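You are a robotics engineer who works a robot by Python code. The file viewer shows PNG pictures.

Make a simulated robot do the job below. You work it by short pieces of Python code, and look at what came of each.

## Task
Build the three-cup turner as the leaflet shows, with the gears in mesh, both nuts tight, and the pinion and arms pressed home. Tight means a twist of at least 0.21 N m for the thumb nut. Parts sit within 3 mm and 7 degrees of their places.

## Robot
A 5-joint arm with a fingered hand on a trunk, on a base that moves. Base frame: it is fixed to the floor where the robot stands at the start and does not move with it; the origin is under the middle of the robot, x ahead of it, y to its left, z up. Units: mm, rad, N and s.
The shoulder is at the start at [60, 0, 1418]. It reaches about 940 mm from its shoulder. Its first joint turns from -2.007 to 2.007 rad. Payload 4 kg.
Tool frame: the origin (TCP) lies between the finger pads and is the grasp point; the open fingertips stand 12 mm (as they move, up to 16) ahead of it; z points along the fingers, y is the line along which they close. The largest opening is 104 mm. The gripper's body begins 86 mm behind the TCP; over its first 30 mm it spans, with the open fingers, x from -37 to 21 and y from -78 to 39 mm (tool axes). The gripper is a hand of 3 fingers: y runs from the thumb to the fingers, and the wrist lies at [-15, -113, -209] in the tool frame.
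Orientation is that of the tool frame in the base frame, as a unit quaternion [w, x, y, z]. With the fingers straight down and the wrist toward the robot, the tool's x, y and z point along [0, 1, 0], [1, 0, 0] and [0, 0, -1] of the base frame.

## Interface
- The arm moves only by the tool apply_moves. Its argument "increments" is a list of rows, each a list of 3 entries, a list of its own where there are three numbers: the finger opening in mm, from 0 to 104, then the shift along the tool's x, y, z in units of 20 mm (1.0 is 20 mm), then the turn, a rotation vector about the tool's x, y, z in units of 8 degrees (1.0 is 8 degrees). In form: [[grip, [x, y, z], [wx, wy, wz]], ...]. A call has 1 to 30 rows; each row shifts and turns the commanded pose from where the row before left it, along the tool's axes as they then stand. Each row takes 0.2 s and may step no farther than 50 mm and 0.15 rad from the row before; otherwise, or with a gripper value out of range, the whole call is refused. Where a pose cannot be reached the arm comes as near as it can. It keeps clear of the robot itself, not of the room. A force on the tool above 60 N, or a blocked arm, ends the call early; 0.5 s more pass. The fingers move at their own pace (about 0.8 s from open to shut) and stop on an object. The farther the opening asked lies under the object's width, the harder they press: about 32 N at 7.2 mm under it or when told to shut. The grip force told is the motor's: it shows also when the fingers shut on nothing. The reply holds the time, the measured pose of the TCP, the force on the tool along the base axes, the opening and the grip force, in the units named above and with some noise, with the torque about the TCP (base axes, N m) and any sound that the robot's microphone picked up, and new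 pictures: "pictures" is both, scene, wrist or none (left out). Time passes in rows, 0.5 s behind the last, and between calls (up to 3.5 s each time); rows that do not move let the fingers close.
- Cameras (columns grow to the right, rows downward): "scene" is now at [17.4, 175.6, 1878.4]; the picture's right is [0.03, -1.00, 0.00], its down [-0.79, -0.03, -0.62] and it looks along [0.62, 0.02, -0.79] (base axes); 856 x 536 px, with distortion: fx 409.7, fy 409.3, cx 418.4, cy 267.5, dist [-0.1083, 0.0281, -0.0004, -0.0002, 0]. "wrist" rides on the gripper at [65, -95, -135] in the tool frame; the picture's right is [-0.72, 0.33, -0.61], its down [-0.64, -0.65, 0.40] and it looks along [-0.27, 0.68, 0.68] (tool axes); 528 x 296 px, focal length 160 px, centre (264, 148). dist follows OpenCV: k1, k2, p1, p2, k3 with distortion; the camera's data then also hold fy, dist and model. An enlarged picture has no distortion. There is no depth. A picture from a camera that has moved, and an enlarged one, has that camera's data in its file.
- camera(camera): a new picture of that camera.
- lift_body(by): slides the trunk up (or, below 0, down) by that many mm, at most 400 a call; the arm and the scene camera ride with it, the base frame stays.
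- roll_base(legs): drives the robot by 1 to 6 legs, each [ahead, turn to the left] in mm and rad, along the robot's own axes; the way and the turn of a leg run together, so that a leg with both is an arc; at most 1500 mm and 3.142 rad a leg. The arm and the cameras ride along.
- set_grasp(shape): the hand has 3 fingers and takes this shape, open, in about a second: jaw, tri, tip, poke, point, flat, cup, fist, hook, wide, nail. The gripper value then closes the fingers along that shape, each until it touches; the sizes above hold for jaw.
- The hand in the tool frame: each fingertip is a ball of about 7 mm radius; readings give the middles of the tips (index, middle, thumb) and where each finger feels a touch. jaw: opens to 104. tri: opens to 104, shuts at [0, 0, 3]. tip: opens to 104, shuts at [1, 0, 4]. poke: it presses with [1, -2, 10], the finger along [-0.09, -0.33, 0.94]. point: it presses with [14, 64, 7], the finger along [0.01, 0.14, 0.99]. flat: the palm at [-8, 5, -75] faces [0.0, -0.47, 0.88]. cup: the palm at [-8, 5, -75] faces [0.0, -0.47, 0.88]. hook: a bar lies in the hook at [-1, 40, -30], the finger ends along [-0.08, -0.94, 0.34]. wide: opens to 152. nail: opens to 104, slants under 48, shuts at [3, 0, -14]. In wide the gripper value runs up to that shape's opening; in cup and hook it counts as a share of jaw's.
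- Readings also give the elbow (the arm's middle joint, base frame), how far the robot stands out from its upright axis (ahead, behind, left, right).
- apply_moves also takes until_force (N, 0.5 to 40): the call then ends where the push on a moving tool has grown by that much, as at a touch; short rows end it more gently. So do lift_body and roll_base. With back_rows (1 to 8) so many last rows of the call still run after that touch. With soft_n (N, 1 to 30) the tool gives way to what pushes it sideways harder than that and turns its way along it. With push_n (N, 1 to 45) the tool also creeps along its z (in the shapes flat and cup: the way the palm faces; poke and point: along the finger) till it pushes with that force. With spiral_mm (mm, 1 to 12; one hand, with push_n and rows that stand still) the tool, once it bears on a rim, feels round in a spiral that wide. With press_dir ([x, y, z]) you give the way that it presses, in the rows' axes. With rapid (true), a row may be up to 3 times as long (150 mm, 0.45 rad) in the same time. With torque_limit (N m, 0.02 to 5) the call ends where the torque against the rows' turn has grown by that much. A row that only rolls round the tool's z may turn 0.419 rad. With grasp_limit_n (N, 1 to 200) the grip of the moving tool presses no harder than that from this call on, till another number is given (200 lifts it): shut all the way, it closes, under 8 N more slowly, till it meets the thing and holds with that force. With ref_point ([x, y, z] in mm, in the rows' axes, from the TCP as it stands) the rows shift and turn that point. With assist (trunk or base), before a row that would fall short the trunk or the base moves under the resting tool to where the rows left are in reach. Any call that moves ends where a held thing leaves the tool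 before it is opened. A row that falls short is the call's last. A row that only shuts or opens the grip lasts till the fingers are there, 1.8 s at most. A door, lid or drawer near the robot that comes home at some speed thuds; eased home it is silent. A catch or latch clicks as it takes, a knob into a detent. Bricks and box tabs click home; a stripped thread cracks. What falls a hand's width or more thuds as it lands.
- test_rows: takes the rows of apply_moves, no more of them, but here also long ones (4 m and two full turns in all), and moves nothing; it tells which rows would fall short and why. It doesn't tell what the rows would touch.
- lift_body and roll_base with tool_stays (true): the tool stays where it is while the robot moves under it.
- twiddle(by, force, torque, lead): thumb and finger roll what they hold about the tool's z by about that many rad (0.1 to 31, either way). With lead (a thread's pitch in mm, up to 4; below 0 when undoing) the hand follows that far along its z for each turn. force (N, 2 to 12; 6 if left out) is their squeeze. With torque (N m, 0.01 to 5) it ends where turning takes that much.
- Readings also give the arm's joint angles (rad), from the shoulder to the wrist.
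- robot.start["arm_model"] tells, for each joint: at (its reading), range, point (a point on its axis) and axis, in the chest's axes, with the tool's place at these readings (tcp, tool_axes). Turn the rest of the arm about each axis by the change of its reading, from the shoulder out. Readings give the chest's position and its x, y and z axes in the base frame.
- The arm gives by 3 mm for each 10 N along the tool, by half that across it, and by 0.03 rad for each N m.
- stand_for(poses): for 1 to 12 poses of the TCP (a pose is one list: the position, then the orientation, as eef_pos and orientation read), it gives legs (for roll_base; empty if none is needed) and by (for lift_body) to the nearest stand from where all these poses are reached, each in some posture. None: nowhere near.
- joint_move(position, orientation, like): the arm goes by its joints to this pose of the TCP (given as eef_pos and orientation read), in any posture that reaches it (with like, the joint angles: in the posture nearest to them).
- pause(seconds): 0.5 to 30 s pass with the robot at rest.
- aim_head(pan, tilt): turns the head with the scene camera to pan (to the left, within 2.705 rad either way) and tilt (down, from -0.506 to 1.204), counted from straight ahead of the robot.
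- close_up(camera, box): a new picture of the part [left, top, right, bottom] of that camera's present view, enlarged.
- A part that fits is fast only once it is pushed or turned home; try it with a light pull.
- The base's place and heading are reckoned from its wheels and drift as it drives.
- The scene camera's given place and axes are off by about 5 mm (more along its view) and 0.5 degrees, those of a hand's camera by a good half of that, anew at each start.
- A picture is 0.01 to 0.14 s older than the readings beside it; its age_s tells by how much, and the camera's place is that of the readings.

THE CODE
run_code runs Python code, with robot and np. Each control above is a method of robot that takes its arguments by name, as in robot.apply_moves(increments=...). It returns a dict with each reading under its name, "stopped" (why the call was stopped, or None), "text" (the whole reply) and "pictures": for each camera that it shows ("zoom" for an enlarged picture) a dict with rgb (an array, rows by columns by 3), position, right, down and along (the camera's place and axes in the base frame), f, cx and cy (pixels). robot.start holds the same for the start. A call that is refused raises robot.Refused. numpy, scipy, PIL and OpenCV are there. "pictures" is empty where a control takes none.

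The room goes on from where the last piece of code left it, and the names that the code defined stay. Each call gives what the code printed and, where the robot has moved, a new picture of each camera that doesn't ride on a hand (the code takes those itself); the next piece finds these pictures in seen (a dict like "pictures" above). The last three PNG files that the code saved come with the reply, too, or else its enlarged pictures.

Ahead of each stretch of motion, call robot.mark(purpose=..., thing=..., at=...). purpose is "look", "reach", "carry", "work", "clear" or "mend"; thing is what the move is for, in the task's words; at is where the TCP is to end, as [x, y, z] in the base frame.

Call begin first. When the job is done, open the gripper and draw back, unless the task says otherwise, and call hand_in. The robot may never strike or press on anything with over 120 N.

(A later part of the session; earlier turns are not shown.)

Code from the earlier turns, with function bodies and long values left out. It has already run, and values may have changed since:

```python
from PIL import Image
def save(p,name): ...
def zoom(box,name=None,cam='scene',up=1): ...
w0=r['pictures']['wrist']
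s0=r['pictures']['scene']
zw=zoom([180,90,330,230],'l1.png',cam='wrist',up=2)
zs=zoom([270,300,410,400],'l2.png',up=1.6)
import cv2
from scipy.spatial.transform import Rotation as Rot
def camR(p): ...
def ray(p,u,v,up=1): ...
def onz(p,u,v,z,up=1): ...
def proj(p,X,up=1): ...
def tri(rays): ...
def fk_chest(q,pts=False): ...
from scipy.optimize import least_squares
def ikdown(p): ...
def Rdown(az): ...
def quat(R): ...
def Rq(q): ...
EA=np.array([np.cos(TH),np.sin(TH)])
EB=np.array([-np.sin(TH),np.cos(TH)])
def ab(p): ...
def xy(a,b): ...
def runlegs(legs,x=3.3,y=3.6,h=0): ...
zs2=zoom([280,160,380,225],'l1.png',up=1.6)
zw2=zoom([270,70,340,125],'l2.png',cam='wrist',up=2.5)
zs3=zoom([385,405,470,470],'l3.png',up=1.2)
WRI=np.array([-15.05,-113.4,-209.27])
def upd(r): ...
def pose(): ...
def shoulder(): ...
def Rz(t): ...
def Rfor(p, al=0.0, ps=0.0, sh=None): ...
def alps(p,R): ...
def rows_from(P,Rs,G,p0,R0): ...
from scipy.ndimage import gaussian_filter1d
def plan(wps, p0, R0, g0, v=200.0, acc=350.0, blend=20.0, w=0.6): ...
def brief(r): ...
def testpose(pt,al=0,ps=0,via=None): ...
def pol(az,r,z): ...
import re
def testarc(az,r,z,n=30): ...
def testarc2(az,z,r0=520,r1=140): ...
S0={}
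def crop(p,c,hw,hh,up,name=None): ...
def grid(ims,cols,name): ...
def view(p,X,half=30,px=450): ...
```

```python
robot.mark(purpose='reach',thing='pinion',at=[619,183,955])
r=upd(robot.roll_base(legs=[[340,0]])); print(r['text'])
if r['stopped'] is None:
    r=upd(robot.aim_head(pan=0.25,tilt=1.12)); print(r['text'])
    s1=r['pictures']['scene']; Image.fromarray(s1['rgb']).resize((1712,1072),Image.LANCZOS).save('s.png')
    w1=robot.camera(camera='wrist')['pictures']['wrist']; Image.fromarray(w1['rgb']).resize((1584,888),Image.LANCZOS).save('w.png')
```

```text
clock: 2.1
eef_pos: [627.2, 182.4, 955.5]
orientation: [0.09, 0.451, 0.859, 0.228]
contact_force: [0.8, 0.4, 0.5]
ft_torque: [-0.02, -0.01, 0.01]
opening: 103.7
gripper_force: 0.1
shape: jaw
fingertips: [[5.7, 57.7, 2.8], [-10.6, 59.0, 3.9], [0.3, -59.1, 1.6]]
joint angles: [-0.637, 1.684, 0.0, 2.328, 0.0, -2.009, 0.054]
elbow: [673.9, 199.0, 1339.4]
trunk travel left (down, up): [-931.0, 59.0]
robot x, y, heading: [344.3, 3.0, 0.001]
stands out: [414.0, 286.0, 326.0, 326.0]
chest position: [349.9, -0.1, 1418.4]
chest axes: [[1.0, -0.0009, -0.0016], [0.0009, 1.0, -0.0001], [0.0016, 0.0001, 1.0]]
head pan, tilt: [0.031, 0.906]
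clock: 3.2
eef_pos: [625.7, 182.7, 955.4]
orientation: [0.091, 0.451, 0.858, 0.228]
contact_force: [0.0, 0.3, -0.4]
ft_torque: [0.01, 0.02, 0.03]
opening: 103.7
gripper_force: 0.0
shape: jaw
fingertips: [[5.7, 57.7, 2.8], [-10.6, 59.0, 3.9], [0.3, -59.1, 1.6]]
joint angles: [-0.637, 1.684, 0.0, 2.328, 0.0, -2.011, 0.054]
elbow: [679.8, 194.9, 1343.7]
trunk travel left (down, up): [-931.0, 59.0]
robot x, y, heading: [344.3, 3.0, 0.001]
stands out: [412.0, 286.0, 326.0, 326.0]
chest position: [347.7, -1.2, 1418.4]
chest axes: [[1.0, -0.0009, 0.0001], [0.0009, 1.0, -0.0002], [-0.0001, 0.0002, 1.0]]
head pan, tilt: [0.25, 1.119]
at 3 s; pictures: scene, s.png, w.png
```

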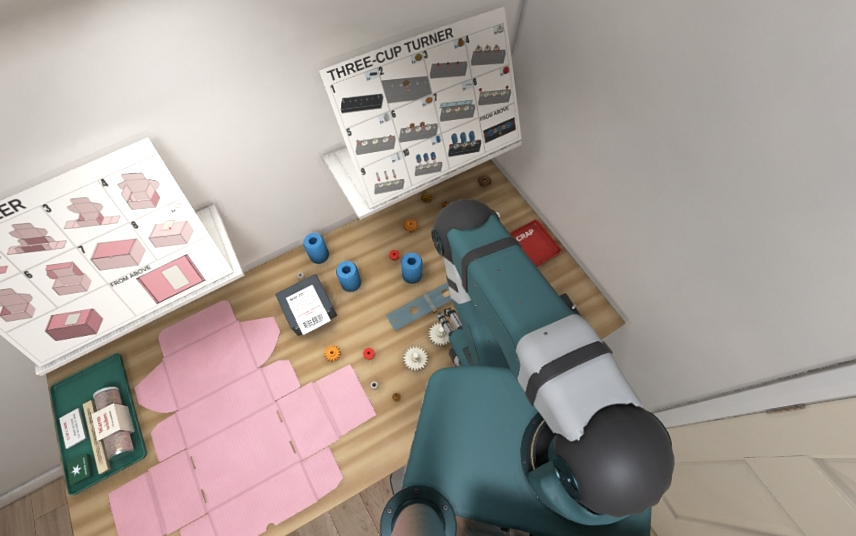

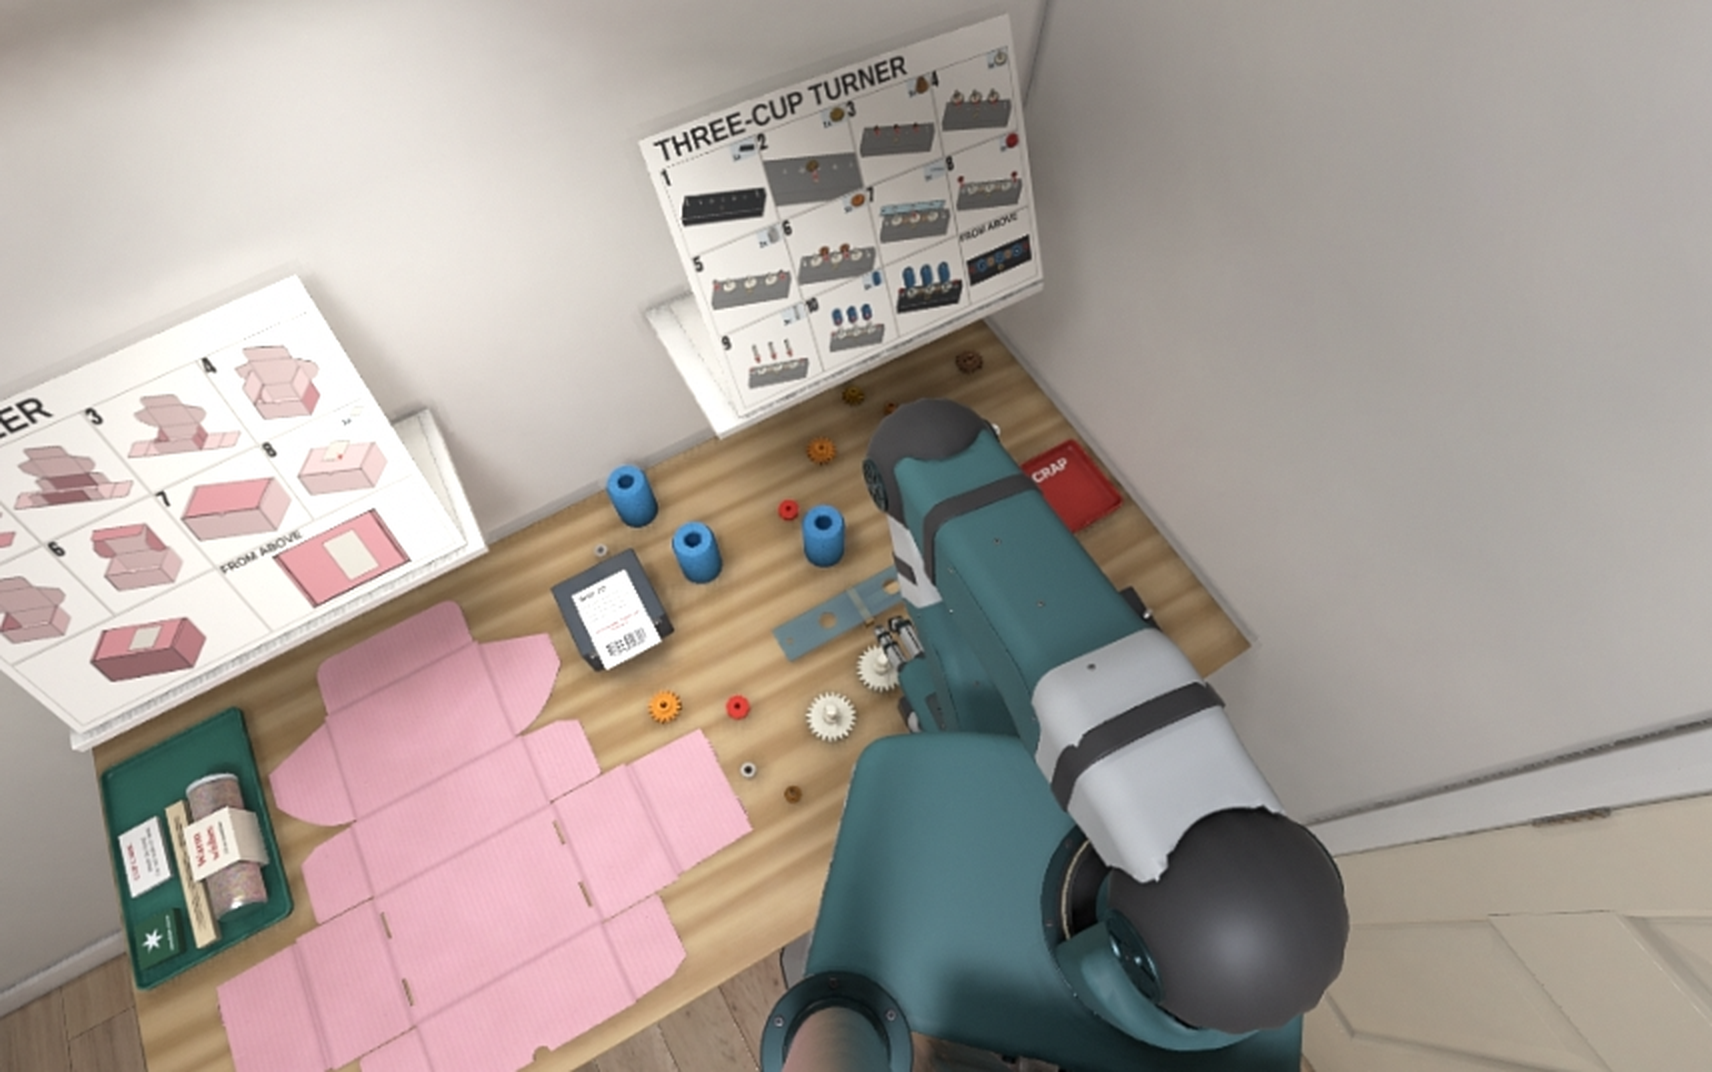

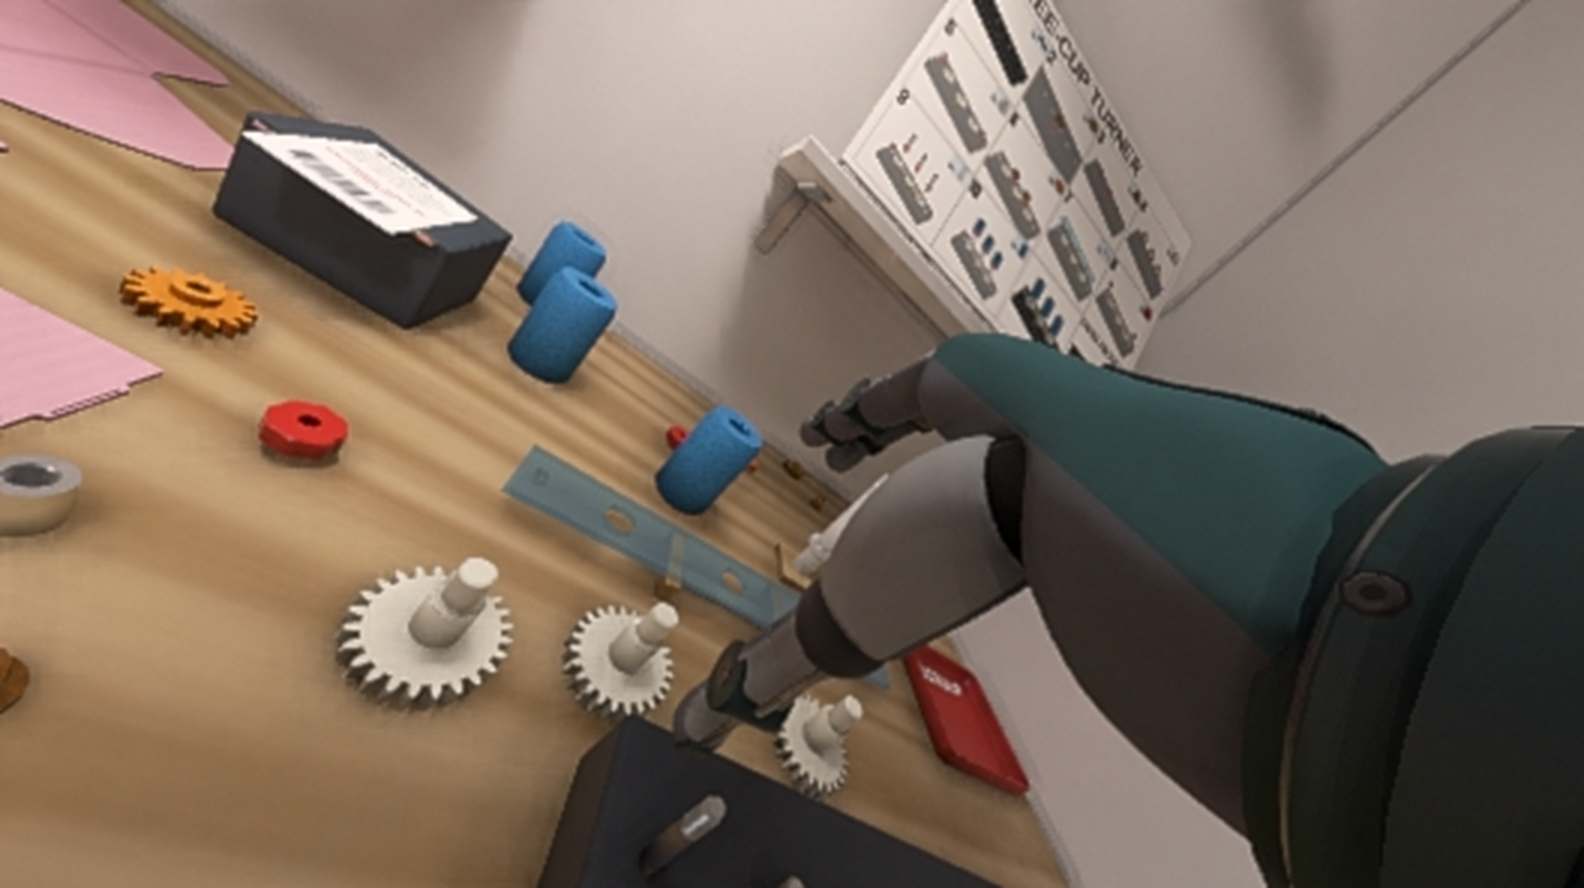

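```python
from scipy.ndimage import map_coordinates
CUR={}
def snap(cam):
    r=robot.camera(camera=cam); p=r['pictures'][cam]; p['cam']=cam; CUR[cam]=p; return p
def zat(cam,X,mag=5.5):
    p=CUR[cam]; u,v=proj(p,X); H,W=p['rgb'].shape[:2]; hw,hh=W/2/mag,H/2/mag
    if not(0<=u<W and 0<=v<H): return None
    u=min(max(u,hw),W-hw); v=min(max(v,hh),H-hh)
    z=zoom([round(u-hw),round(v-hh),round(u+hw),round(v+hh)],cam=cam); z['cam']=cam; return z
def circ(X,r,n=90,a0=0,a1=2*np.pi):
    t=np.linspace(a0,a1,n,endpoint=False); return np.array(X)+np.c_[r*np.cos(t),r*np.sin(t),0*t]
def drawon(p,X,half,px,curves,txt=None):
    X=np.array(X,float); c=proj(p,X); d=np.dot(X-p['position'],camR(p)[2]); hw=half*p['f']/d; up=px/2/hw
    im=crop(p,c,hw,hw,up).copy()
    for P,col in curves:
        uv=(np.atleast_2d(proj(p,P))-(c-hw))*up
        for q in uv: cv2.circle(im,(int(round(q[0]*8)),int(round(q[1]*8))),8,col,-1,cv2.LINE_AA,3)
    if txt: cv2.putText(im,txt,(4,16),cv2.FONT_HERSHEY_SIMPLEX,0.55,(255,255,0),1,cv2.LINE_AA)
    return im
def viewinv(p,X,half,px,u,v):
    X=np.array(X,float); c=proj(p,X); d=np.dot(X-p['position'],camR(p)[2]); hw=half*p['f']/d; up=px/2/hw
    return c-hw+np.array([u,v])/up
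s1=snap('scene'); w1=snap('wrist')
LM={'big2':onz(s1,833,712,858,2),'big3':onz(s1,880,660,858,2),'nutB':onz(s1,737,705,824,2),'idlerB':onz(s1,664,705,826,2),'spacerB':onz(s1,748,769,830,2),
'foam1':onz(s1,626,482,890,2),'foam2':onz(s1,692,538,890,2),'foam3':onz(s1,823,522,890,2),'hole1':onz(s1,828,620,826,2),'nutA':onz(s1,788,508,824,2),'idlerA':onz(s1,821,447,826,2),'pinion':onz(s1,853,392,830,2),'bushB':onz(s1,793,793,824,2),'spacerA':onz(s1,601,550,830,2)}
Z1={};ims=[]
for k,X in LM.items():
    for cam in ['scene','wrist']:
        if cam=='wrist' and k in('spacerA','nutA','idlerA','bushB'): continue
        z=zat(cam,X)
        if z is None: continue
        Z1[cam,k]=z; ims.append(drawon(z,X,35,250,[(X,(0,255,0))],cam[0]+' '+k))
grid(ims,6,'g.png'); print({k:v.round(1) for k,v in LM.items()})
```

```text
{'big2': array([583.3, 253. , 858. ]), 'big3': array([663.2, 211.8, 858. ]), 'nutB': array([569.3, 377.3, 824. ]), 'idlerB': array([544.8, 468.3, 826. ]), 'spacerB': array([493.7, 339.2, 830. ]), 'foam1': array([813.1, 605.6, 890. ]), 'foam2': array([754.6, 489.5, 890. ]), 'foam3': array([820.3, 327.6, 890. ]), 'hole1': array([710.4, 292.8, 826. ]), 'nutA': array([861.7, 391.4, 824. ]), 'idlerA': array([971.5, 371.4, 826. ]), 'pinion': array([1077.5,  348.5,  830. ]), 'bushB': array([480.3, 277.7, 824. ]), 'spacerA': array([730.1, 626.7, 830. ])}
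at 3 s; pictures: g.png
```

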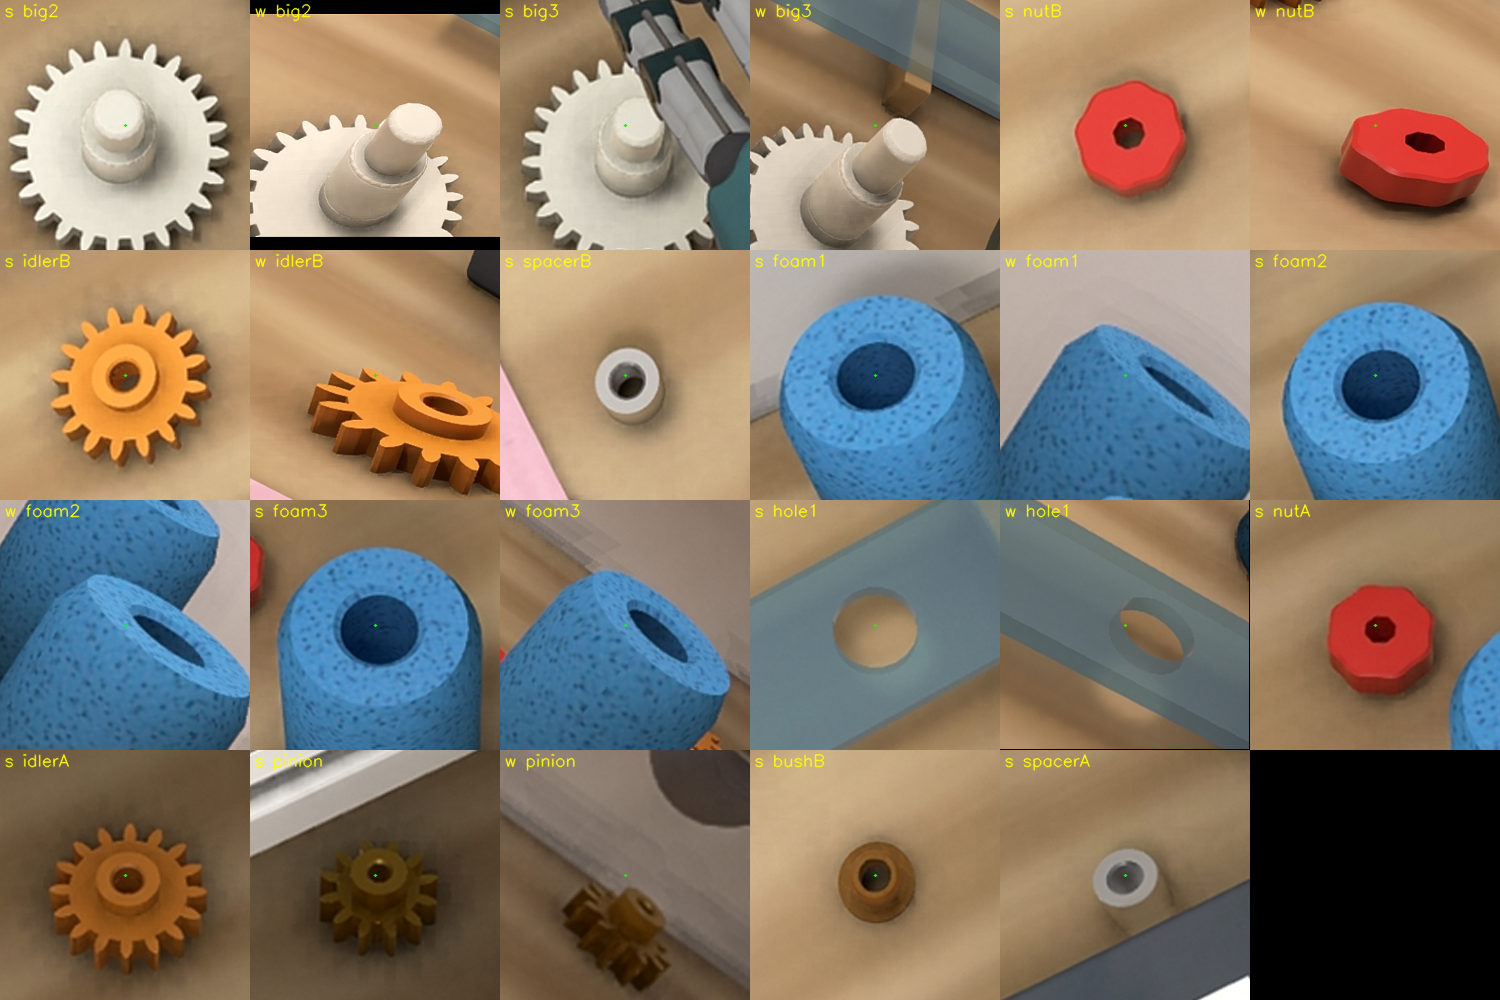

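```python
CAL={'scene':np.zeros(6),'wrist':np.zeros(6)}; STAND=[1]; OFF={0:np.zeros(3),1:np.zeros(3)}
for z in list(S0.values())+[s0,zs,zs2,zs3]: z['cam']='scene'; z['stand']=0
for z in [w0,zw,zw2]: z['cam']='wrist'; z['stand']=0
for z in list(Z1.values())+[s1,w1]: z['stand']=1
def corr(p,cal=None,off=None):
    cal=CAL if cal is None else cal; off=OFF if off is None else off
    c=cal[p['cam']]; R=camR(p); pos=np.array(p['position'],float)+R.T@c[:3]; R=(R.T@Rot.from_rotvec(c[3:]/1000).as_matrix()).T
    o=off.get(p.get('stand',STAND[0]),np.zeros(3))
    if np.any(o):
        Z=Rz(o[2]/1000); cc=np.array([600.,100,0]); pos=Z@(pos-cc)+cc+np.r_[o[:2],0]; R=R@Z.T
    q=dict(p); q.update(position=pos,right=R[0],down=R[1],along=R[2]); return q
def edgepts(p,X,r,sr,n=90,arcs=None,sig=1.0,prior=0.6):
    img=cv2.GaussianBlur(np.asarray(p['rgb']).astype(np.float32),(0,0),sig)
    t=np.linspace(0,2*np.pi,n,endpoint=False)
    if arcs is not None:
        # angles in degrees, measured from the direction toward the camera
        a0=np.arctan2(p['position'][1]-X[1],p['position'][0]-X[0]); rel=np.degrees((t-a0+np.pi)%(2*np.pi)-np.pi)
        t=t[np.any([(rel>=a)&(rel<=b) for a,b in arcs],axis=0)]
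    e=np.c_[np.cos(t),np.sin(t),0*t]; uv=proj(p,X+r*e); tg=proj(p,X+r*np.c_[np.cos(t+.01),np.sin(t+.01),0*t])-uv
    nr=np.c_[tg[:,1],-tg[:,0]]; nr/=np.linalg.norm(nr,axis=1)[:,None]
    sc=p['f']/np.dot(X-p['position'],camR(p)[2]); s=np.arange(-sr*sc-1,sr*sc+1.01,0.25)
    S=uv[:,None,:]+s[None,:,None]*nr[:,None,:]
    prof=np.stack([map_coordinates(img[:,:,c],[S[...,1],S[...,0]],order=1,mode='nearest') for c in range(3)],-1)
    g=np.linalg.norm(np.gradient(prof,axis=1),axis=2); g=gaussian_filter1d(g,2,axis=1)
    k=np.argmax(g*(1-prior*(s/s.max())**2),axis=1)
    for _ in range(8):
        i=np.arange(len(k)); k=np.clip(k,1,len(s)-2); k=k+(g[i,k+1]>g[i,k]).astype(int)-(g[i,k-1]>g[i,k]).astype(int)
    k=np.clip(k,0,len(s)-1); w=g[np.arange(len(k)),k]*((k>1)&(k<len(s)-2))
    return uv+s[k][:,None]*nr,nr,t,w,sc
def fitc(p,X,r,srs=(1.5,0.8,0.5),arcs=None,fixr=False):
    X=np.array(X,float)
    for sr in srs:
        E,nr,t,w,sc=edgepts(p,X,r,sr,arcs=arcs); e=np.c_[np.cos(t),np.sin(t),0*t]; w=np.sqrt(np.minimum(w/np.percentile(w,60),1))
        def f(x): return w*np.sum((proj(p,np.r_[x[:2],X[2]]+(r if fixr else x[2])*e)-E)*nr,axis=1)/sc
        s=least_squares(f,[X[0],X[1],r],loss='cauchy',f_scale=0.15); X[:2]=s.x[:2]
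        if not fixr: r=s.x[2]
    return X,r,float(np.median(abs(s.fun)))
OBS=[]
def addobs(p,name,uv,sd=0.3): OBS.append(({k:v for k,v in p.items() if k!='rgb'},name,np.array(uv,float),sd))
clk={('scene','big2'):(119,113,7.5),('wrist','big2'):(165,125,7.2),('wrist','big3'):(155,140,7.2),('scene','nutB'):(129,133,4.2),('wrist','nutB'):(175,142,4.2),('scene','idlerB'):(124,126,9),('wrist','idlerB'):(194,156,9),('scene','spacerB'):(127,130,9),
('scene','foam1'):(126,126,11),('wrist','foam1'):(176,141,11),('scene','foam2'):(131,134,11),('wrist','foam2'):(169,142,11),('scene','foam3'):(129,129,11),('wrist','foam3'):(158,136,11),('scene','hole1'):(125,127,11.7),('wrist','hole1'):(153,134,11.7),('scene','nutA'):(130,129,4.2),('scene','idlerA'):(128,130,9),('scene','pinion'):(128,122,7.5),('wrist','pinion'):(145,156,7.5),('scene','bushB'):(125,126,4.3),('scene','spacerA'):(125,127,9)}
ims=[];F1={}
for (cam,k),(u,v,r) in clk.items():
    z=Z1[cam,k]; uv=viewinv(z,LM[k],35,250,u,v); X=onz(z,*uv,LM[k][2])
    if cam=='wrist':
        o,d=ray(z,*uv); X=o+d*np.dot(LM[k]-o,d)
    X2,r2,e=fitc(z,X,r,srs=(1.0,0.6)); F1[cam,k]=proj(z,X2)
    ims.append(drawon(z,X2,16,250,[(circ(X2,r2,36),(0,255,0)),(X2,(0,255,0))],'%s %s %.2f %.2f'%(cam[0],k,r2,e)))
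grid(ims,6,'g.png')
```

```text
code20:34: RuntimeWarning: divide by zero encountered in divide
  E,nr,t,w,sc=edgepts(p,X,r,sr,arcs=arcs); e=np.c_[np.cos(t),np.sin(t),0*t]; w=np.sqrt(np.minimum(w/np.percentile(w,60),1))
code20:34: RuntimeWarning: invalid value encountered in divide
  E,nr,t,w,sc=edgepts(p,X,r,sr,arcs=arcs); e=np.c_[np.cos(t),np.sin(t),0*t]; w=np.sqrt(np.minimum(w/np.percentile(w,60),1))
Traceback (most recent call last):
  File "code20", line 48, in <module>
    X2,r2,e=fitc(z,X,r,srs=(1.0,0.6)); F1[cam,k]=proj(z,X2)
            ~~~~^^^^^^^^^^^^^^^^^^^^^
  File "code20", line 36, in fitc
    s=least_squares(f,[X[0],X[1],r],loss='cauchy',f_scale=0.15); X[:2]=s.x[:2]
ValueError: Residuals are not finite in the initial point.
at 3 s; pictures: none, as the robot has not moved
```

```python
def fitc(p,X,r,srs=(1.5,0.8,0.5),arcs=None,fixr=False):
    X=np.array(X,float); e_=9.
    for sr in srs:
        E,nr,t,w,sc=edgepts(p,X,r,sr,arcs=arcs); e=np.c_[np.cos(t),np.sin(t),0*t]
        if (w>0).sum()<8: continue
        w=np.sqrt(np.minimum(w/np.percentile(w[w>0],50),1))
        def f(x): return w*np.sum((proj(p,np.r_[x[:2],X[2]]+(r if fixr else x[2])*e)-E)*nr,axis=1)/sc
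        s=least_squares(f,[X[0],X[1],r],loss='cauchy',f_scale=0.15); X[:2]=s.x[:2]
        if not fixr: r=s.x[2]
        e_=float(np.median(abs(s.fun[w>0])))
    return X,r,e_
ims=[];F1={}
for (cam,k),(u,v,r) in clk.items():
    z=Z1[cam,k]; uv=viewinv(z,LM[k],35,250,u,v); X=onz(z,*uv,LM[k][2])
    if cam=='wrist':
        o,d=ray(z,*uv); X=o+d*np.dot(LM[k]-o,d)
    X2,r2,e=fitc(z,X,r,srs=(1.2,0.7)); F1[cam,k]=proj(z,X2)
    ims.append(drawon(z,X2,16,250,[(circ(X2,r2,36),(0,255,0)),(X2,(0,255,0))],'%s %s %.2f %.2f'%(cam[0],k,r2,e)))
grid(ims,6,'g.png')
```

```text
at 3 s; pictures: g.png
```

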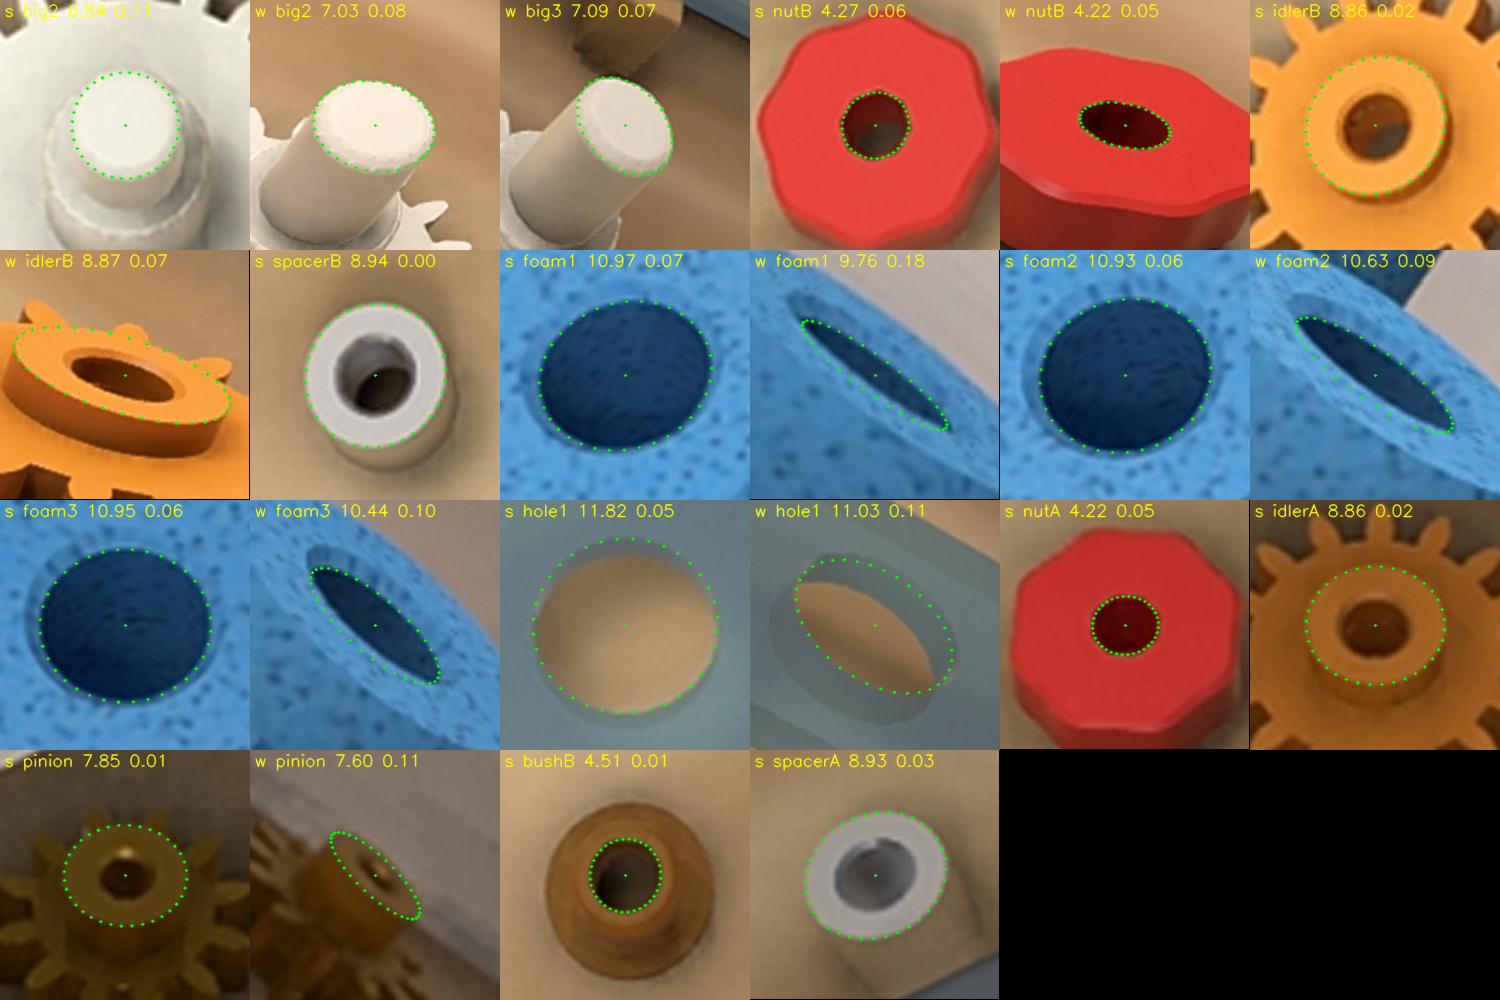

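```python
OBS=[]
for (cam,k),uv in F1.items():
    if (cam,k)==('wrist','hole1'): uv=viewinv(Z1[cam,k],LM[k],35,250,151.5,135.5)
    if (cam,k)==('scene','hole1'): uv=viewinv(Z1[cam,k],LM[k],35,250,125,129.5)
    addobs(Z1[cam,k],k,uv,0.5 if k in('hole1',) or (cam=='wrist' and k[:4]=='foam') else 0.25)
RAD={'big2':7,'big3':7,'big1':7,'nutB':4.3,'nutA':4.3,'idlerB':8.9,'idlerA':8.9,'spacerB':9,'spacerA':9,'foam1':11,'foam2':11,'foam3':11,'pinion':7.9,'bushB':4.5,'bushA':4.5,'bushC':4.5}
S0['idlerA']=S0['pinion']
ims=[]
for k,z in [('nutB',S0['nutB']),('spacerB',S0['nutB']),('bushB',S0['nutB']),('idlerB',zs),('pinion',S0['pinion']),('idlerA',S0['pinion']),('foam1',S0['foam']),('foam2',S0['foam']),('spacerA',S0['spacerA']),('nutB',zw),('spacerB',zw),('bushB',zw),('idlerB',zw),('big2',zw),('foam2',zw)]:
    X=onz(Z1['scene',k],*F1['scene',k],LM[k][2])
    ims.append(drawon(z,X,25,300,[(X,(0,255,0))],k))
grid(ims,5,'g.png')
```

```text
at 3 s; pictures: g.png
```

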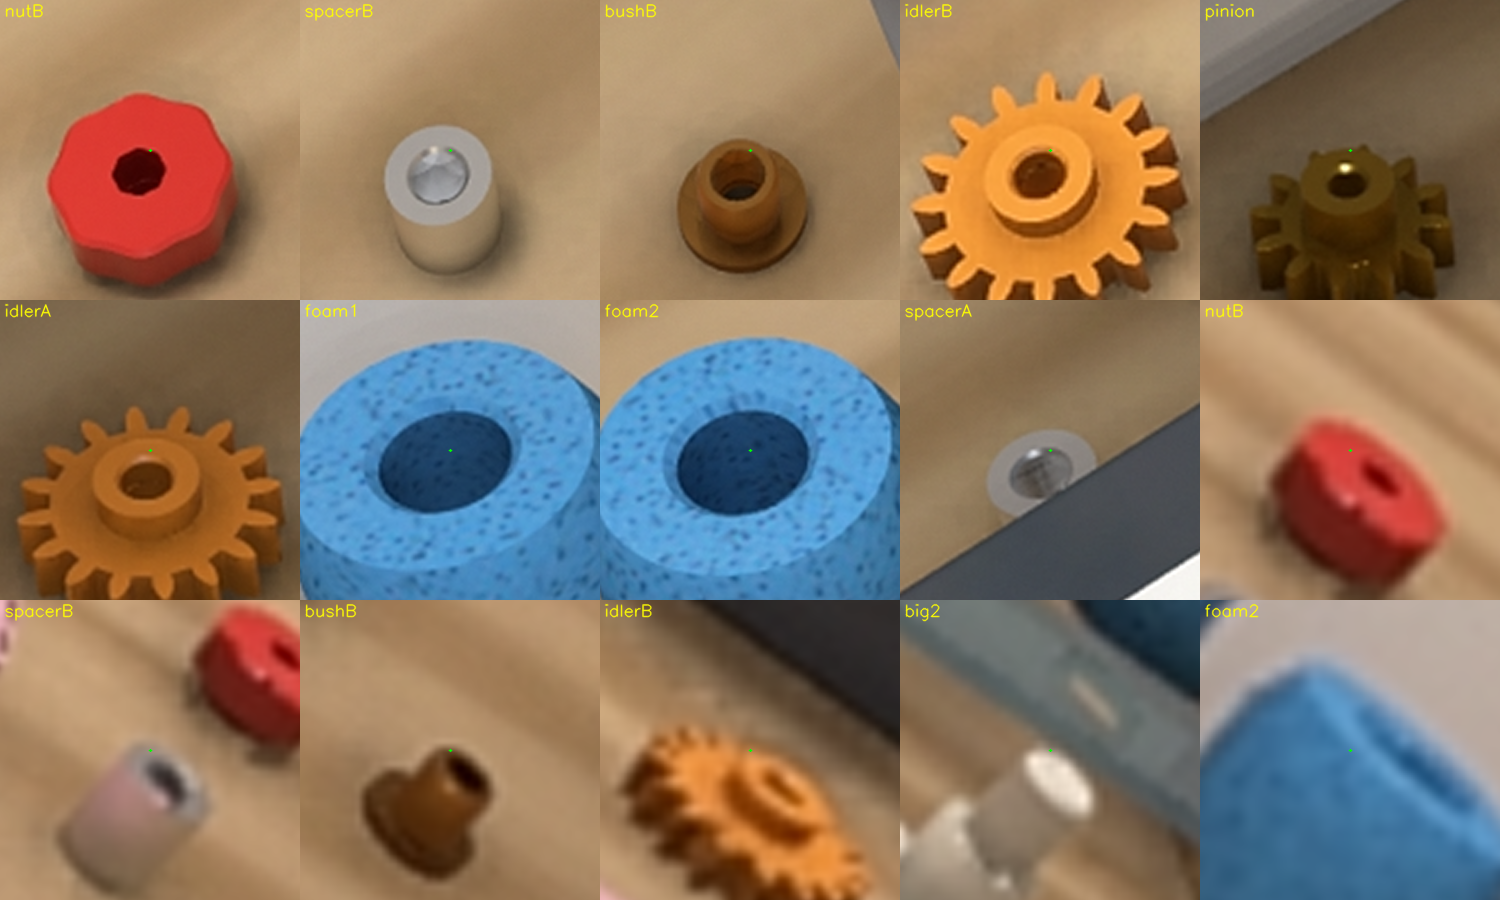

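```python
lst=[('nutB',S0['nutB'],138,171),('spacerB',S0['nutB'],138,175),('bushB',S0['nutB'],139,173),('idlerB',zs,138,173),('pinion',S0['pinion'],147,181),('idlerA',S0['pinion'],145,177),('foam1',S0['foam'],145,161),('foam2',S0['foam'],143,162),('spacerA',S0['spacerA'],142,172),('nutB',zw,181,177),('spacerB',zw,166,182),('bushB',zw,169,173),('idlerB',zw,184,185),('big2',zw,157,185)]
for k,z,u,v in lst:
    X=onz(Z1['scene',k],*F1['scene',k],LM[k][2]); uv=viewinv(z,X,25,300,u,v)
    if z is zw: addobs(z,k,uv,0.6); continue
    X2,r2,e=fitc(z,onz(z,*uv,X[2]),RAD[k],srs=(1.0,0.6)); print(k,r2,e,(proj(z,X2)-uv).round(2)); addobs(z,k,proj(z,X2),0.25)
SAMEZ=[['nutA','nutB'],['idlerA','idlerB'],['spacerA','spacerB'],['foam1','foam2','foam3'],['big1','big2','big3'],['bushA','bushB','bushC']]
EXTRA=[]
def bundle(fixcal=False,verbose=True):
    names=sorted({o[1] for o in OBS}); ix={n:i for i,n in enumerate(names)}; st=[s for s in OFF if s!=STAND[0]]
    def unpack(x):
        cal={'scene':x[:6],'wrist':x[6:12]}; off={s:x[12+3*i:15+3*i] for i,s in enumerate(st)}; off[STAND[0]]=np.zeros(3)
        return cal,off,x[12+3*len(st):].reshape(-1,3)
    keyf=lambda p:(p['cam'],p['stand'],tuple(p['position']),tuple(p['along']),tuple(p['right']))
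    groups={}
    for j,o in enumerate(OBS): groups.setdefault(keyf(o[0]),[]).append(j)
    N=np.array([camR(o[0])@ray(o[0],*o[2])[1] for o in OBS]); N=N[:,:2]/N[:,2:]; SD=np.array([o[3] for o in OBS]); LI=np.array([ix[o[1]] for o in OBS])
    def res(x):
        cal,off,X=unpack(x); out=np.zeros((len(OBS),2))
        for js in groups.values():
            q=corr(OBS[js[0]][0],cal,off); c=(X[LI[js]]-q['position'])@np.array([q['right'],q['down'],q['along']]).T
            out[js]=(c[:,:2]/c[:,2:]-N[js])*c[:,2:]*(c[:,2:]/np.linalg.norm(c,axis=1)[:,None])
        return out
    def f(x):
        cal,off,X=unpack(x); r=[(res(x)/SD[:,None]).ravel()]
        if fixcal: r+=[(cal['scene']-CAL['scene'])*100,(cal['wrist']-CAL['wrist'])*100]
        else: r+=[cal['scene']/np.array([5,5,9,9,9,9]),cal['wrist']/np.array([3,3,5,5,5,5])]
        for s in st: r.append(off[s]/np.array([15,15,20]))
        for g in SAMEZ:
            zz=np.array([X[ix[n],2] for n in g if n in ix])
            if len(zz)>1: r.append((zz-zz.mean())/0.15)
        for fn in EXTRA: r.append(np.atleast_1d(fn({n:X[i] for n,i in ix.items()})))
        r.append((X-X0).ravel()/40); return np.concatenate(r)
    X0=np.array([LM[n] for n in names],float)
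    s=least_squares(f,np.r_[CAL['scene'],CAL['wrist'],np.concatenate([OFF[s] for s in st]),X0.ravel()],loss='soft_l1',f_scale=2.5)
    cal,off,X=unpack(s.x); sd=np.sqrt(np.diag(np.linalg.pinv(s.jac.T@s.jac))); c2,o2,SX=unpack(sd); R_=res(s.x)
    CAL.update(cal); OFF.update(off)
    for n,i in ix.items(): LM[n]=X[i]
    print('scene',cal['scene'].round(1),c2['scene'].round(1)); print('wrist',cal['wrist'].round(2),c2['wrist'].round(2)); print('off',{k:v.round(1) for k,v in off.items()},'rms',np.sqrt((R_**2).mean()))
    if verbose:
        for n,i in ix.items(): print(n,X[i].round(2),SX[i].round(2),[(OBS[j][0]['cam'][0],round(float(np.linalg.norm(R_[j])),2)) for j in np.where(LI==i)[0]])
bundle()
```

```text
nutB 4.268315500974984 0.08198004119589433 [0.25 0.23]
spacerB 8.886560352918531 0.024926623308612235 [-0.22 -0.04]
bushB 4.527748360736675 0.04635059178783181 [-0.8   0.88]
idlerB 8.862012232293786 0.04815145868653147 [0.03 0.01]
pinion 7.859729359679495 0.04041142872380923 [-0.18  0.18]
idlerA 8.84138496079936 0.010727831808687593 [0.26 0.16]
foam1 10.922163910406718 0.04562540764630593 [0.05 0.25]
foam2 10.89905469511036 0.033036359115978214 [-0.17  0.19]
spacerA 8.896208002254753 0.021435561119720902 [-0.47  0.47]
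scene [ 2.1 -1.6  0.9  5.5  2.2  3. ] [3.4 3.7 3.7 1.9 3.3 2.2]
wrist [-0.11 -0.74 -2.57  0.52 -3.39 -6.95] [2.56 2.71 2.57 2.19 2.69 2.18]
off {0: array([2.2, 0.4, 2.9]), 1: array([0., 0., 0.])} rms 0.10460442800967018
big2 [595.78 254.61 851.5 ] [2.8  2.91 3.74] [('s', 0.03), ('w', 0.08), ('w', 0.26)]
big3 [675.72 206.67 851.5 ] [3.13 2.82 3.75] [('w', 0.0)]
bushB [489.52 277.06 818.34] [2.51 2.96 3.91] [('s', 0.06), ('s', 0.08), ('w', 0.46)]
foam1 [822.69 603.23 891.56] [3.9  4.64 3.67] [('s', 0.03), ('w', 0.29), ('s', 0.03)]
foam2 [761.2  484.93 891.54] [3.59 3.97 3.67] [('s', 0.07), ('w', 0.07), ('s', 0.08)]
foam3 [827.88 323.6  891.54] [3.8  3.32 3.67] [('s', 0.01), ('w', 0.11)]
hole1 [719.86 290.95 821.43] [3.36 3.18 4.02] [('s', 0.03), ('w', 0.03)]
idlerA [985.27 369.   819.48] [4.5  3.78 3.92] [('s', 0.06), ('s', 0.06)]
idlerB [555.25 469.23 819.48] [2.89 3.74 3.92] [('s', 0.03), ('w', 0.07), ('s', 0.02), ('w', 0.44)]
nutA [873.22 388.39 819.49] [3.95 3.72 3.91] [('s', 0.0)]
nutB [577.33 375.05 819.49] [2.83 3.37 3.9 ] [('s', 0.04), ('w', 0.08), ('s', 0.04), ('w', 0.15)]
pinion [1097.2   346.39  820.64] [5.41 3.89 4.18] [('s', 0.03), ('w', 0.03), ('s', 0.01)]
spacerA [742.56 628.28 822.77] [3.6  4.69 3.91] [('s', 0.03), ('s', 0.03)]
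spacerB [502.22 338.02 822.76] [2.62 3.17 3.91] [('s', 0.07), ('s', 0.12), ('w', 0.33)]
at 3 s; pictures: none, as the robot has not moved
```

```python
T=803.
for n,a,b in [('front top',(706,757),(638,342)),('front bot',(714,798),(610,376)),('rear top',(196,289),(470,251))]:
    X,e=tri([ray(corr(zs2),*a,1.6),ray(corr(zw2),*b,2.5)]); print(n,X,ab(X),e)
print('shelf right',ab(onz(corr(s1),1043,281,1097,2)),'left',ab(onz(corr(s1),719,432,1097,2)))
print('mailer shelf',ab(onz(corr(s1),487,549,1085,2)),ab(onz(corr(s1),430,409,1085,2)))
Image.fromarray(S0['arms']['rgb']).resize((1712,1074),Image.LANCZOS).save('l1.png')
def level(beta):
    # pitch and roll that keep the pinch line level while the hand leans by beta about it
    p=np.array([1e6,0,0]); f=lambda x:[Rfor(p,*x)[2,1],Rfor(p,*x)[2,0]-np.sin(beta)]
    return least_squares(f,[0,0]).x
for b in [15,20,25,30,-30]:
    x=level(np.radians(b)); R=Rfor(np.array([1e6,0,0]),*x); print(b,x,'wrist',R@WRI,'cam',R@np.array([65,-95,-135]),'y',R[:,1])
```

```text
front top [ 802.167  432.569 1102.98 ] [ 872.173 -264.392] [0.54, 0.54]
front bot [ 803.347  432.732 1089.987] [ 873.12  -265.114] [1.09, 1.09]
rear top [ 949.609  574.201 1101.536] [1076.563 -269.213] [0.08, 0.08]
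shelf right [ 873.084 -718.047] left [ 879.786 -266.328]
mailer shelf [886.141  13.431] [1097.358    9.951]
15 [0.044 0.419] wrist [-129.568  -28.13   198.244] cam [-80.8    57.199 147.223] y [ 0.946 -0.325  0.   ]
20 [0.076 0.544] wrist [-138.69   -31.176  191.502] cam [-80.342  52.843 149.09 ] y [ 0.911 -0.413  0.   ]
25 [0.116 0.659] wrist [-148.843  -33.553  183.303] cam [-81.947  48.095 149.822] y [ 0.872 -0.489  0.   ]
30 [0.161 0.765] wrist [-159.552  -35.338  173.708] cam [-85.353  43.192 149.413] y [ 0.833 -0.553 -0.   ]
-30 [ 0.161 -0.765] wrist [-145.137   13.621  188.758] cam [-147.605   50.617   84.413] y [ 0.833  0.553 -0.   ]
at 3 s; pictures: l1.png
```

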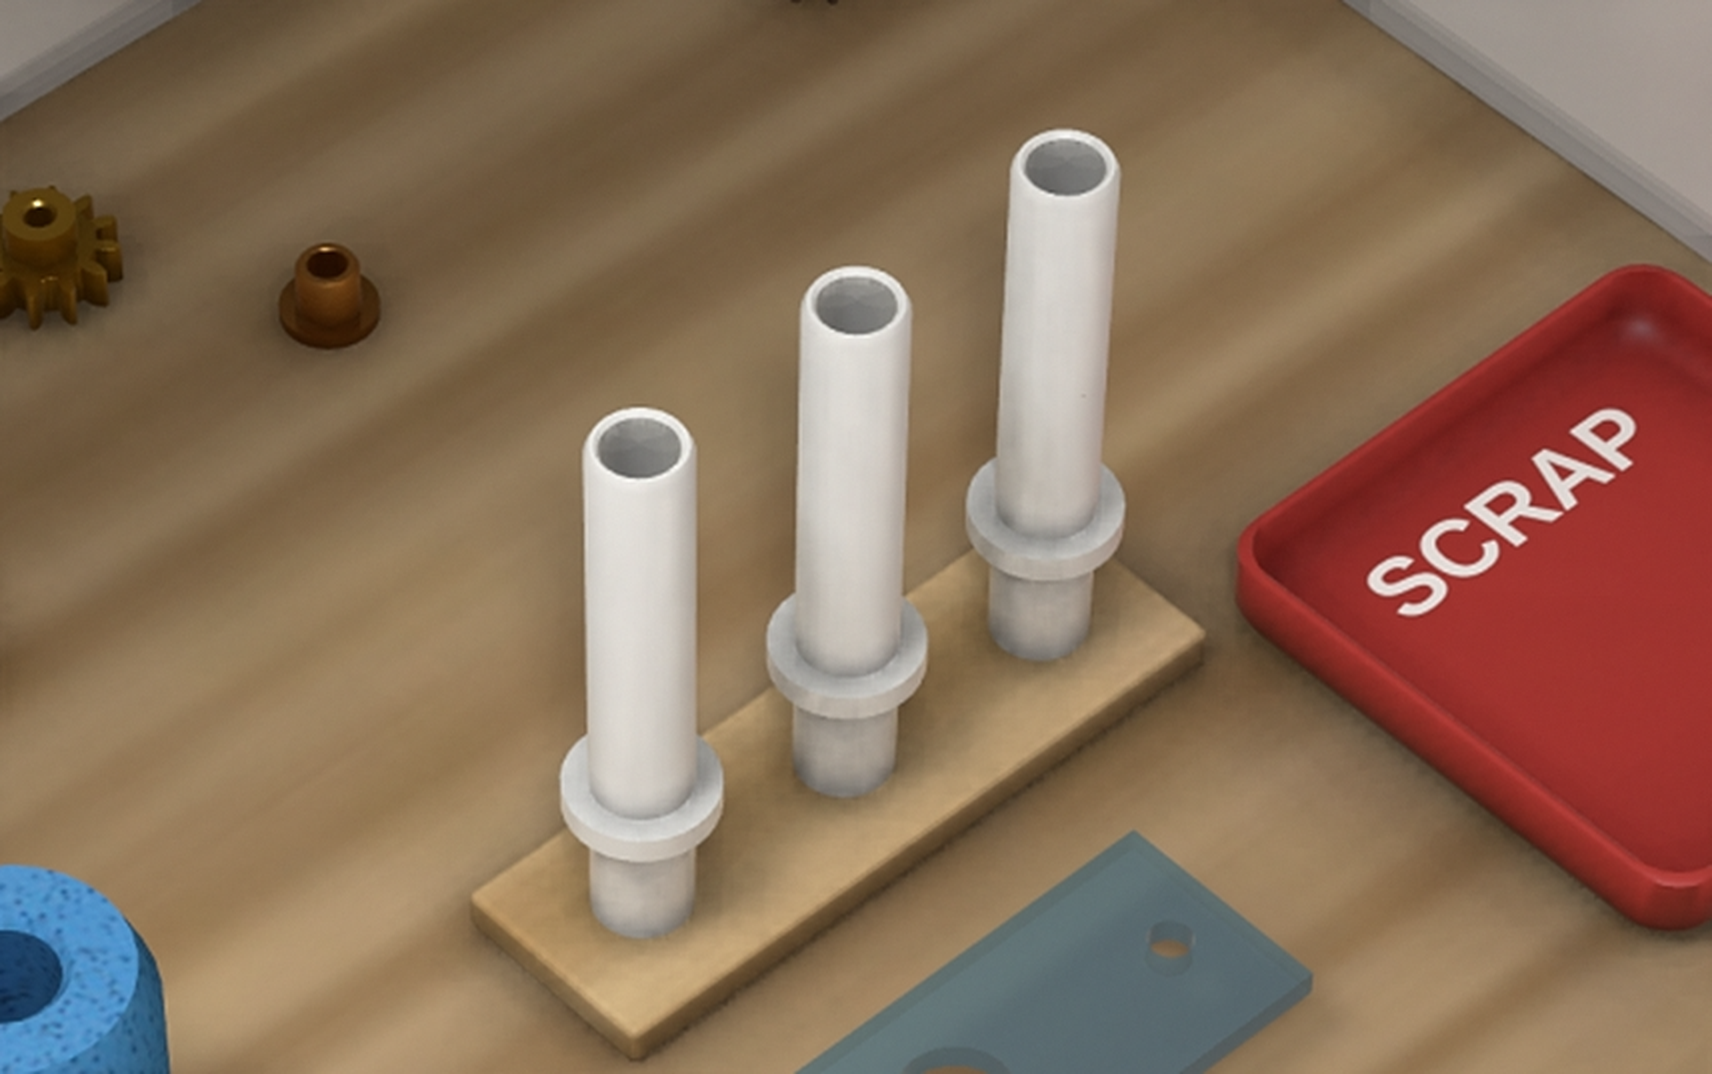

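```python
def heightat(p,xy_,u,v,up=1):
    o,d=ray(p,u,v,up); t=np.dot(xy_[:2]-o[:2],d[:2])/np.dot(d[:2],d[:2]); return o+t*d
za=corr(S0['arms'])
for k,b,t in [('arm1',(641,897),(639,447)),('arm2',(845,757),(856,304)),('arm3',(1040,620),(1065,165))]:
    B=onz(za,*b,T+8,2); LM[k]=heightat(za,B,*t,2); print(k,B,LM[k],ab(B))
print('collar top',heightat(za,LM['arm1'],642,778,2))
LM['bushA']=onz(za,327,263,818.3,2); print(LM['bushA'])
# label box
s1c=corr(s1); w1c=corr(w1)
for n,a,b in [('box far right top',(634,548),(512,236)),('box far left top',(552,586),(368,125))]:
    print(n,tri([ray(s1c,*a,2),ray(w1c,*b,3)]))
print(onz(w1c,406,327,T,3),onz(w1c,213,213,T,3))
def boxd(P,lo,hi):
    Q=np.c_[P[:,:2]@EA,P[:,:2]@EB,P[:,2]]; d=np.maximum(np.maximum(np.array(lo)-Q,Q-np.array(hi)),0); return np.linalg.norm(d,axis=1)
def cyld(P,c,r,top): return np.hypot(np.maximum(np.hypot(*(P[:,:2]-c[:2]).T)-r,0),np.maximum(P[:,2]-top,0))
OBST={'shelf':lambda P:boxd(P,(872,-725,1088),(1080,-262,1105)),'leaflet':lambda P:boxd(P,(885,-700,1100),(1080,-290,1370)),'mshelf':lambda P:boxd(P,(872,5,1072),(1080,600,1100)),'wall':lambda P:1076-P[:,:2]@EA}
for k in ['arm1','arm2','arm3']: OBST[k]=lambda P,k=k:cyld(P,LM[k],11,LM[k][2])
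for k in ['foam1','foam2','foam3']: OBST[k]=lambda P,k=k:cyld(P,LM[k],29,LM[k][2]+2)
def armq(p,R,sh):
    w=p+R@WRI; d=w-sh; D=min(np.linalg.norm(d),697.9); h=np.hypot(*d[:2]); e=np.r_[d[:2]/h,0]
    el=np.arctan2(d[2],h)+np.arccos((341.44**2+D*D-356.59**2)/(2*341.44*D))
    return w,sh+341.44*(np.cos(el)*e+np.array([0,0,np.sin(el)])),np.linalg.norm(d)
def spheres(p,R,g,sh):
    def seg(a,b,r0,r1,n=5): return [list(np.array(a)*(1-t)+np.array(b)*t)+[r0*(1-t)+r1*t] for t in np.linspace(0,1,n)]
    S=seg((3,g/2+7,4),(8,max(g/2+12,38),-35),8,12)+seg((8,max(g/2+12,38),-35),(5,25,-90),12,14)+seg((-14,max(g/2+5,38),-20),(-14,25,-90),12,14)+seg((0,-g/2-7,3),(0,-max(g/2+12,42),-45),8,13)+seg((0,-max(g/2+12,42),-45),(-2,-55,-100),13,22)+seg((-8,-5,-100),WRI,36,45)+[[65,-95,-135,22]]
    S=np.array(S); P=p+S[:,:3]@R.T; w,e,D=armq(p,R,sh); F=np.array(seg(w,e,45,55,10))
    return np.vstack([P,F[:,:3]]),np.r_[S[:,3],F[:,3]],D
def clear(Q,sh=None,skip=()):
    sh=shoulder() if sh is None else sh; out={};Ds=[]
    for i,k in enumerate(Q):
        P,r,D=spheres(k[:3],Rfor(k[:3],k[3],k[4],sh),k[5],sh); Ds.append(D)
        for n,fn in OBST.items():
            if n in skip: continue
            d=fn(P)-r; j=d.argmin()
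            if n not in out or d[j]<out[n][0]: out[n]=(round(float(d[j]),1),i,int(j))
    return {n:v for n,v in out.items() if v[0]<45},round(min(Ds)),round(max(Ds))
TL=level(np.radians(30)); sh=shoulder(); sh2=sh-np.array([0,0,160])
pp=LM['pinion'].copy(); pp[2]=T+12
d=pp-sh; azp=np.degrees(np.arctan2(d[1],d[0])); rp=np.hypot(*d[:2]); print(azp,rp)
p1=pol(31,450,965)
Q=plan([list(pol(29.5,560,955))+list(TL)+[48],list(pol(azp,rp-15,T+45))+list(TL)+[48],list(pp)+list(TL)+[48]],p1,Rfor(p1,*TL),48)
print(clear(Q,sh2))
```

```text
arm1 [917.789 210.378 811.   ] [917.803 210.032 940.452] [ 795.984 -502.996]
arm2 [956.174 170.321 811.   ] [956.174 170.495 940.476] [ 794.608 -558.459]
arm3 [994.957 130.773 811.   ] [994.969 131.051 940.333] [ 793.873 -613.845]
collar top [917.805 209.983 847.164]
[1086.659  283.667  818.3  ]
box far right top (array([734.539, 563.558, 877.716]), [1.95, 1.95])
box far left top (array([654.226, 648.922, 880.478]), [2.1, 2.1])
[661.343 500.488 803.   ] [578.994 580.801 803.   ]
26.75732927076552 772.1824460689945
({'shelf': (24.3, 7, 30), 'leaflet': (39.2, 7, 30), 'wall': (27.4, 12, 0), 'arm1': (20.9, 3, 10), 'arm2': (38.4, 12, 29)}, 319, 669)
at 3 s; pictures: none, as the robot has not moved
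```

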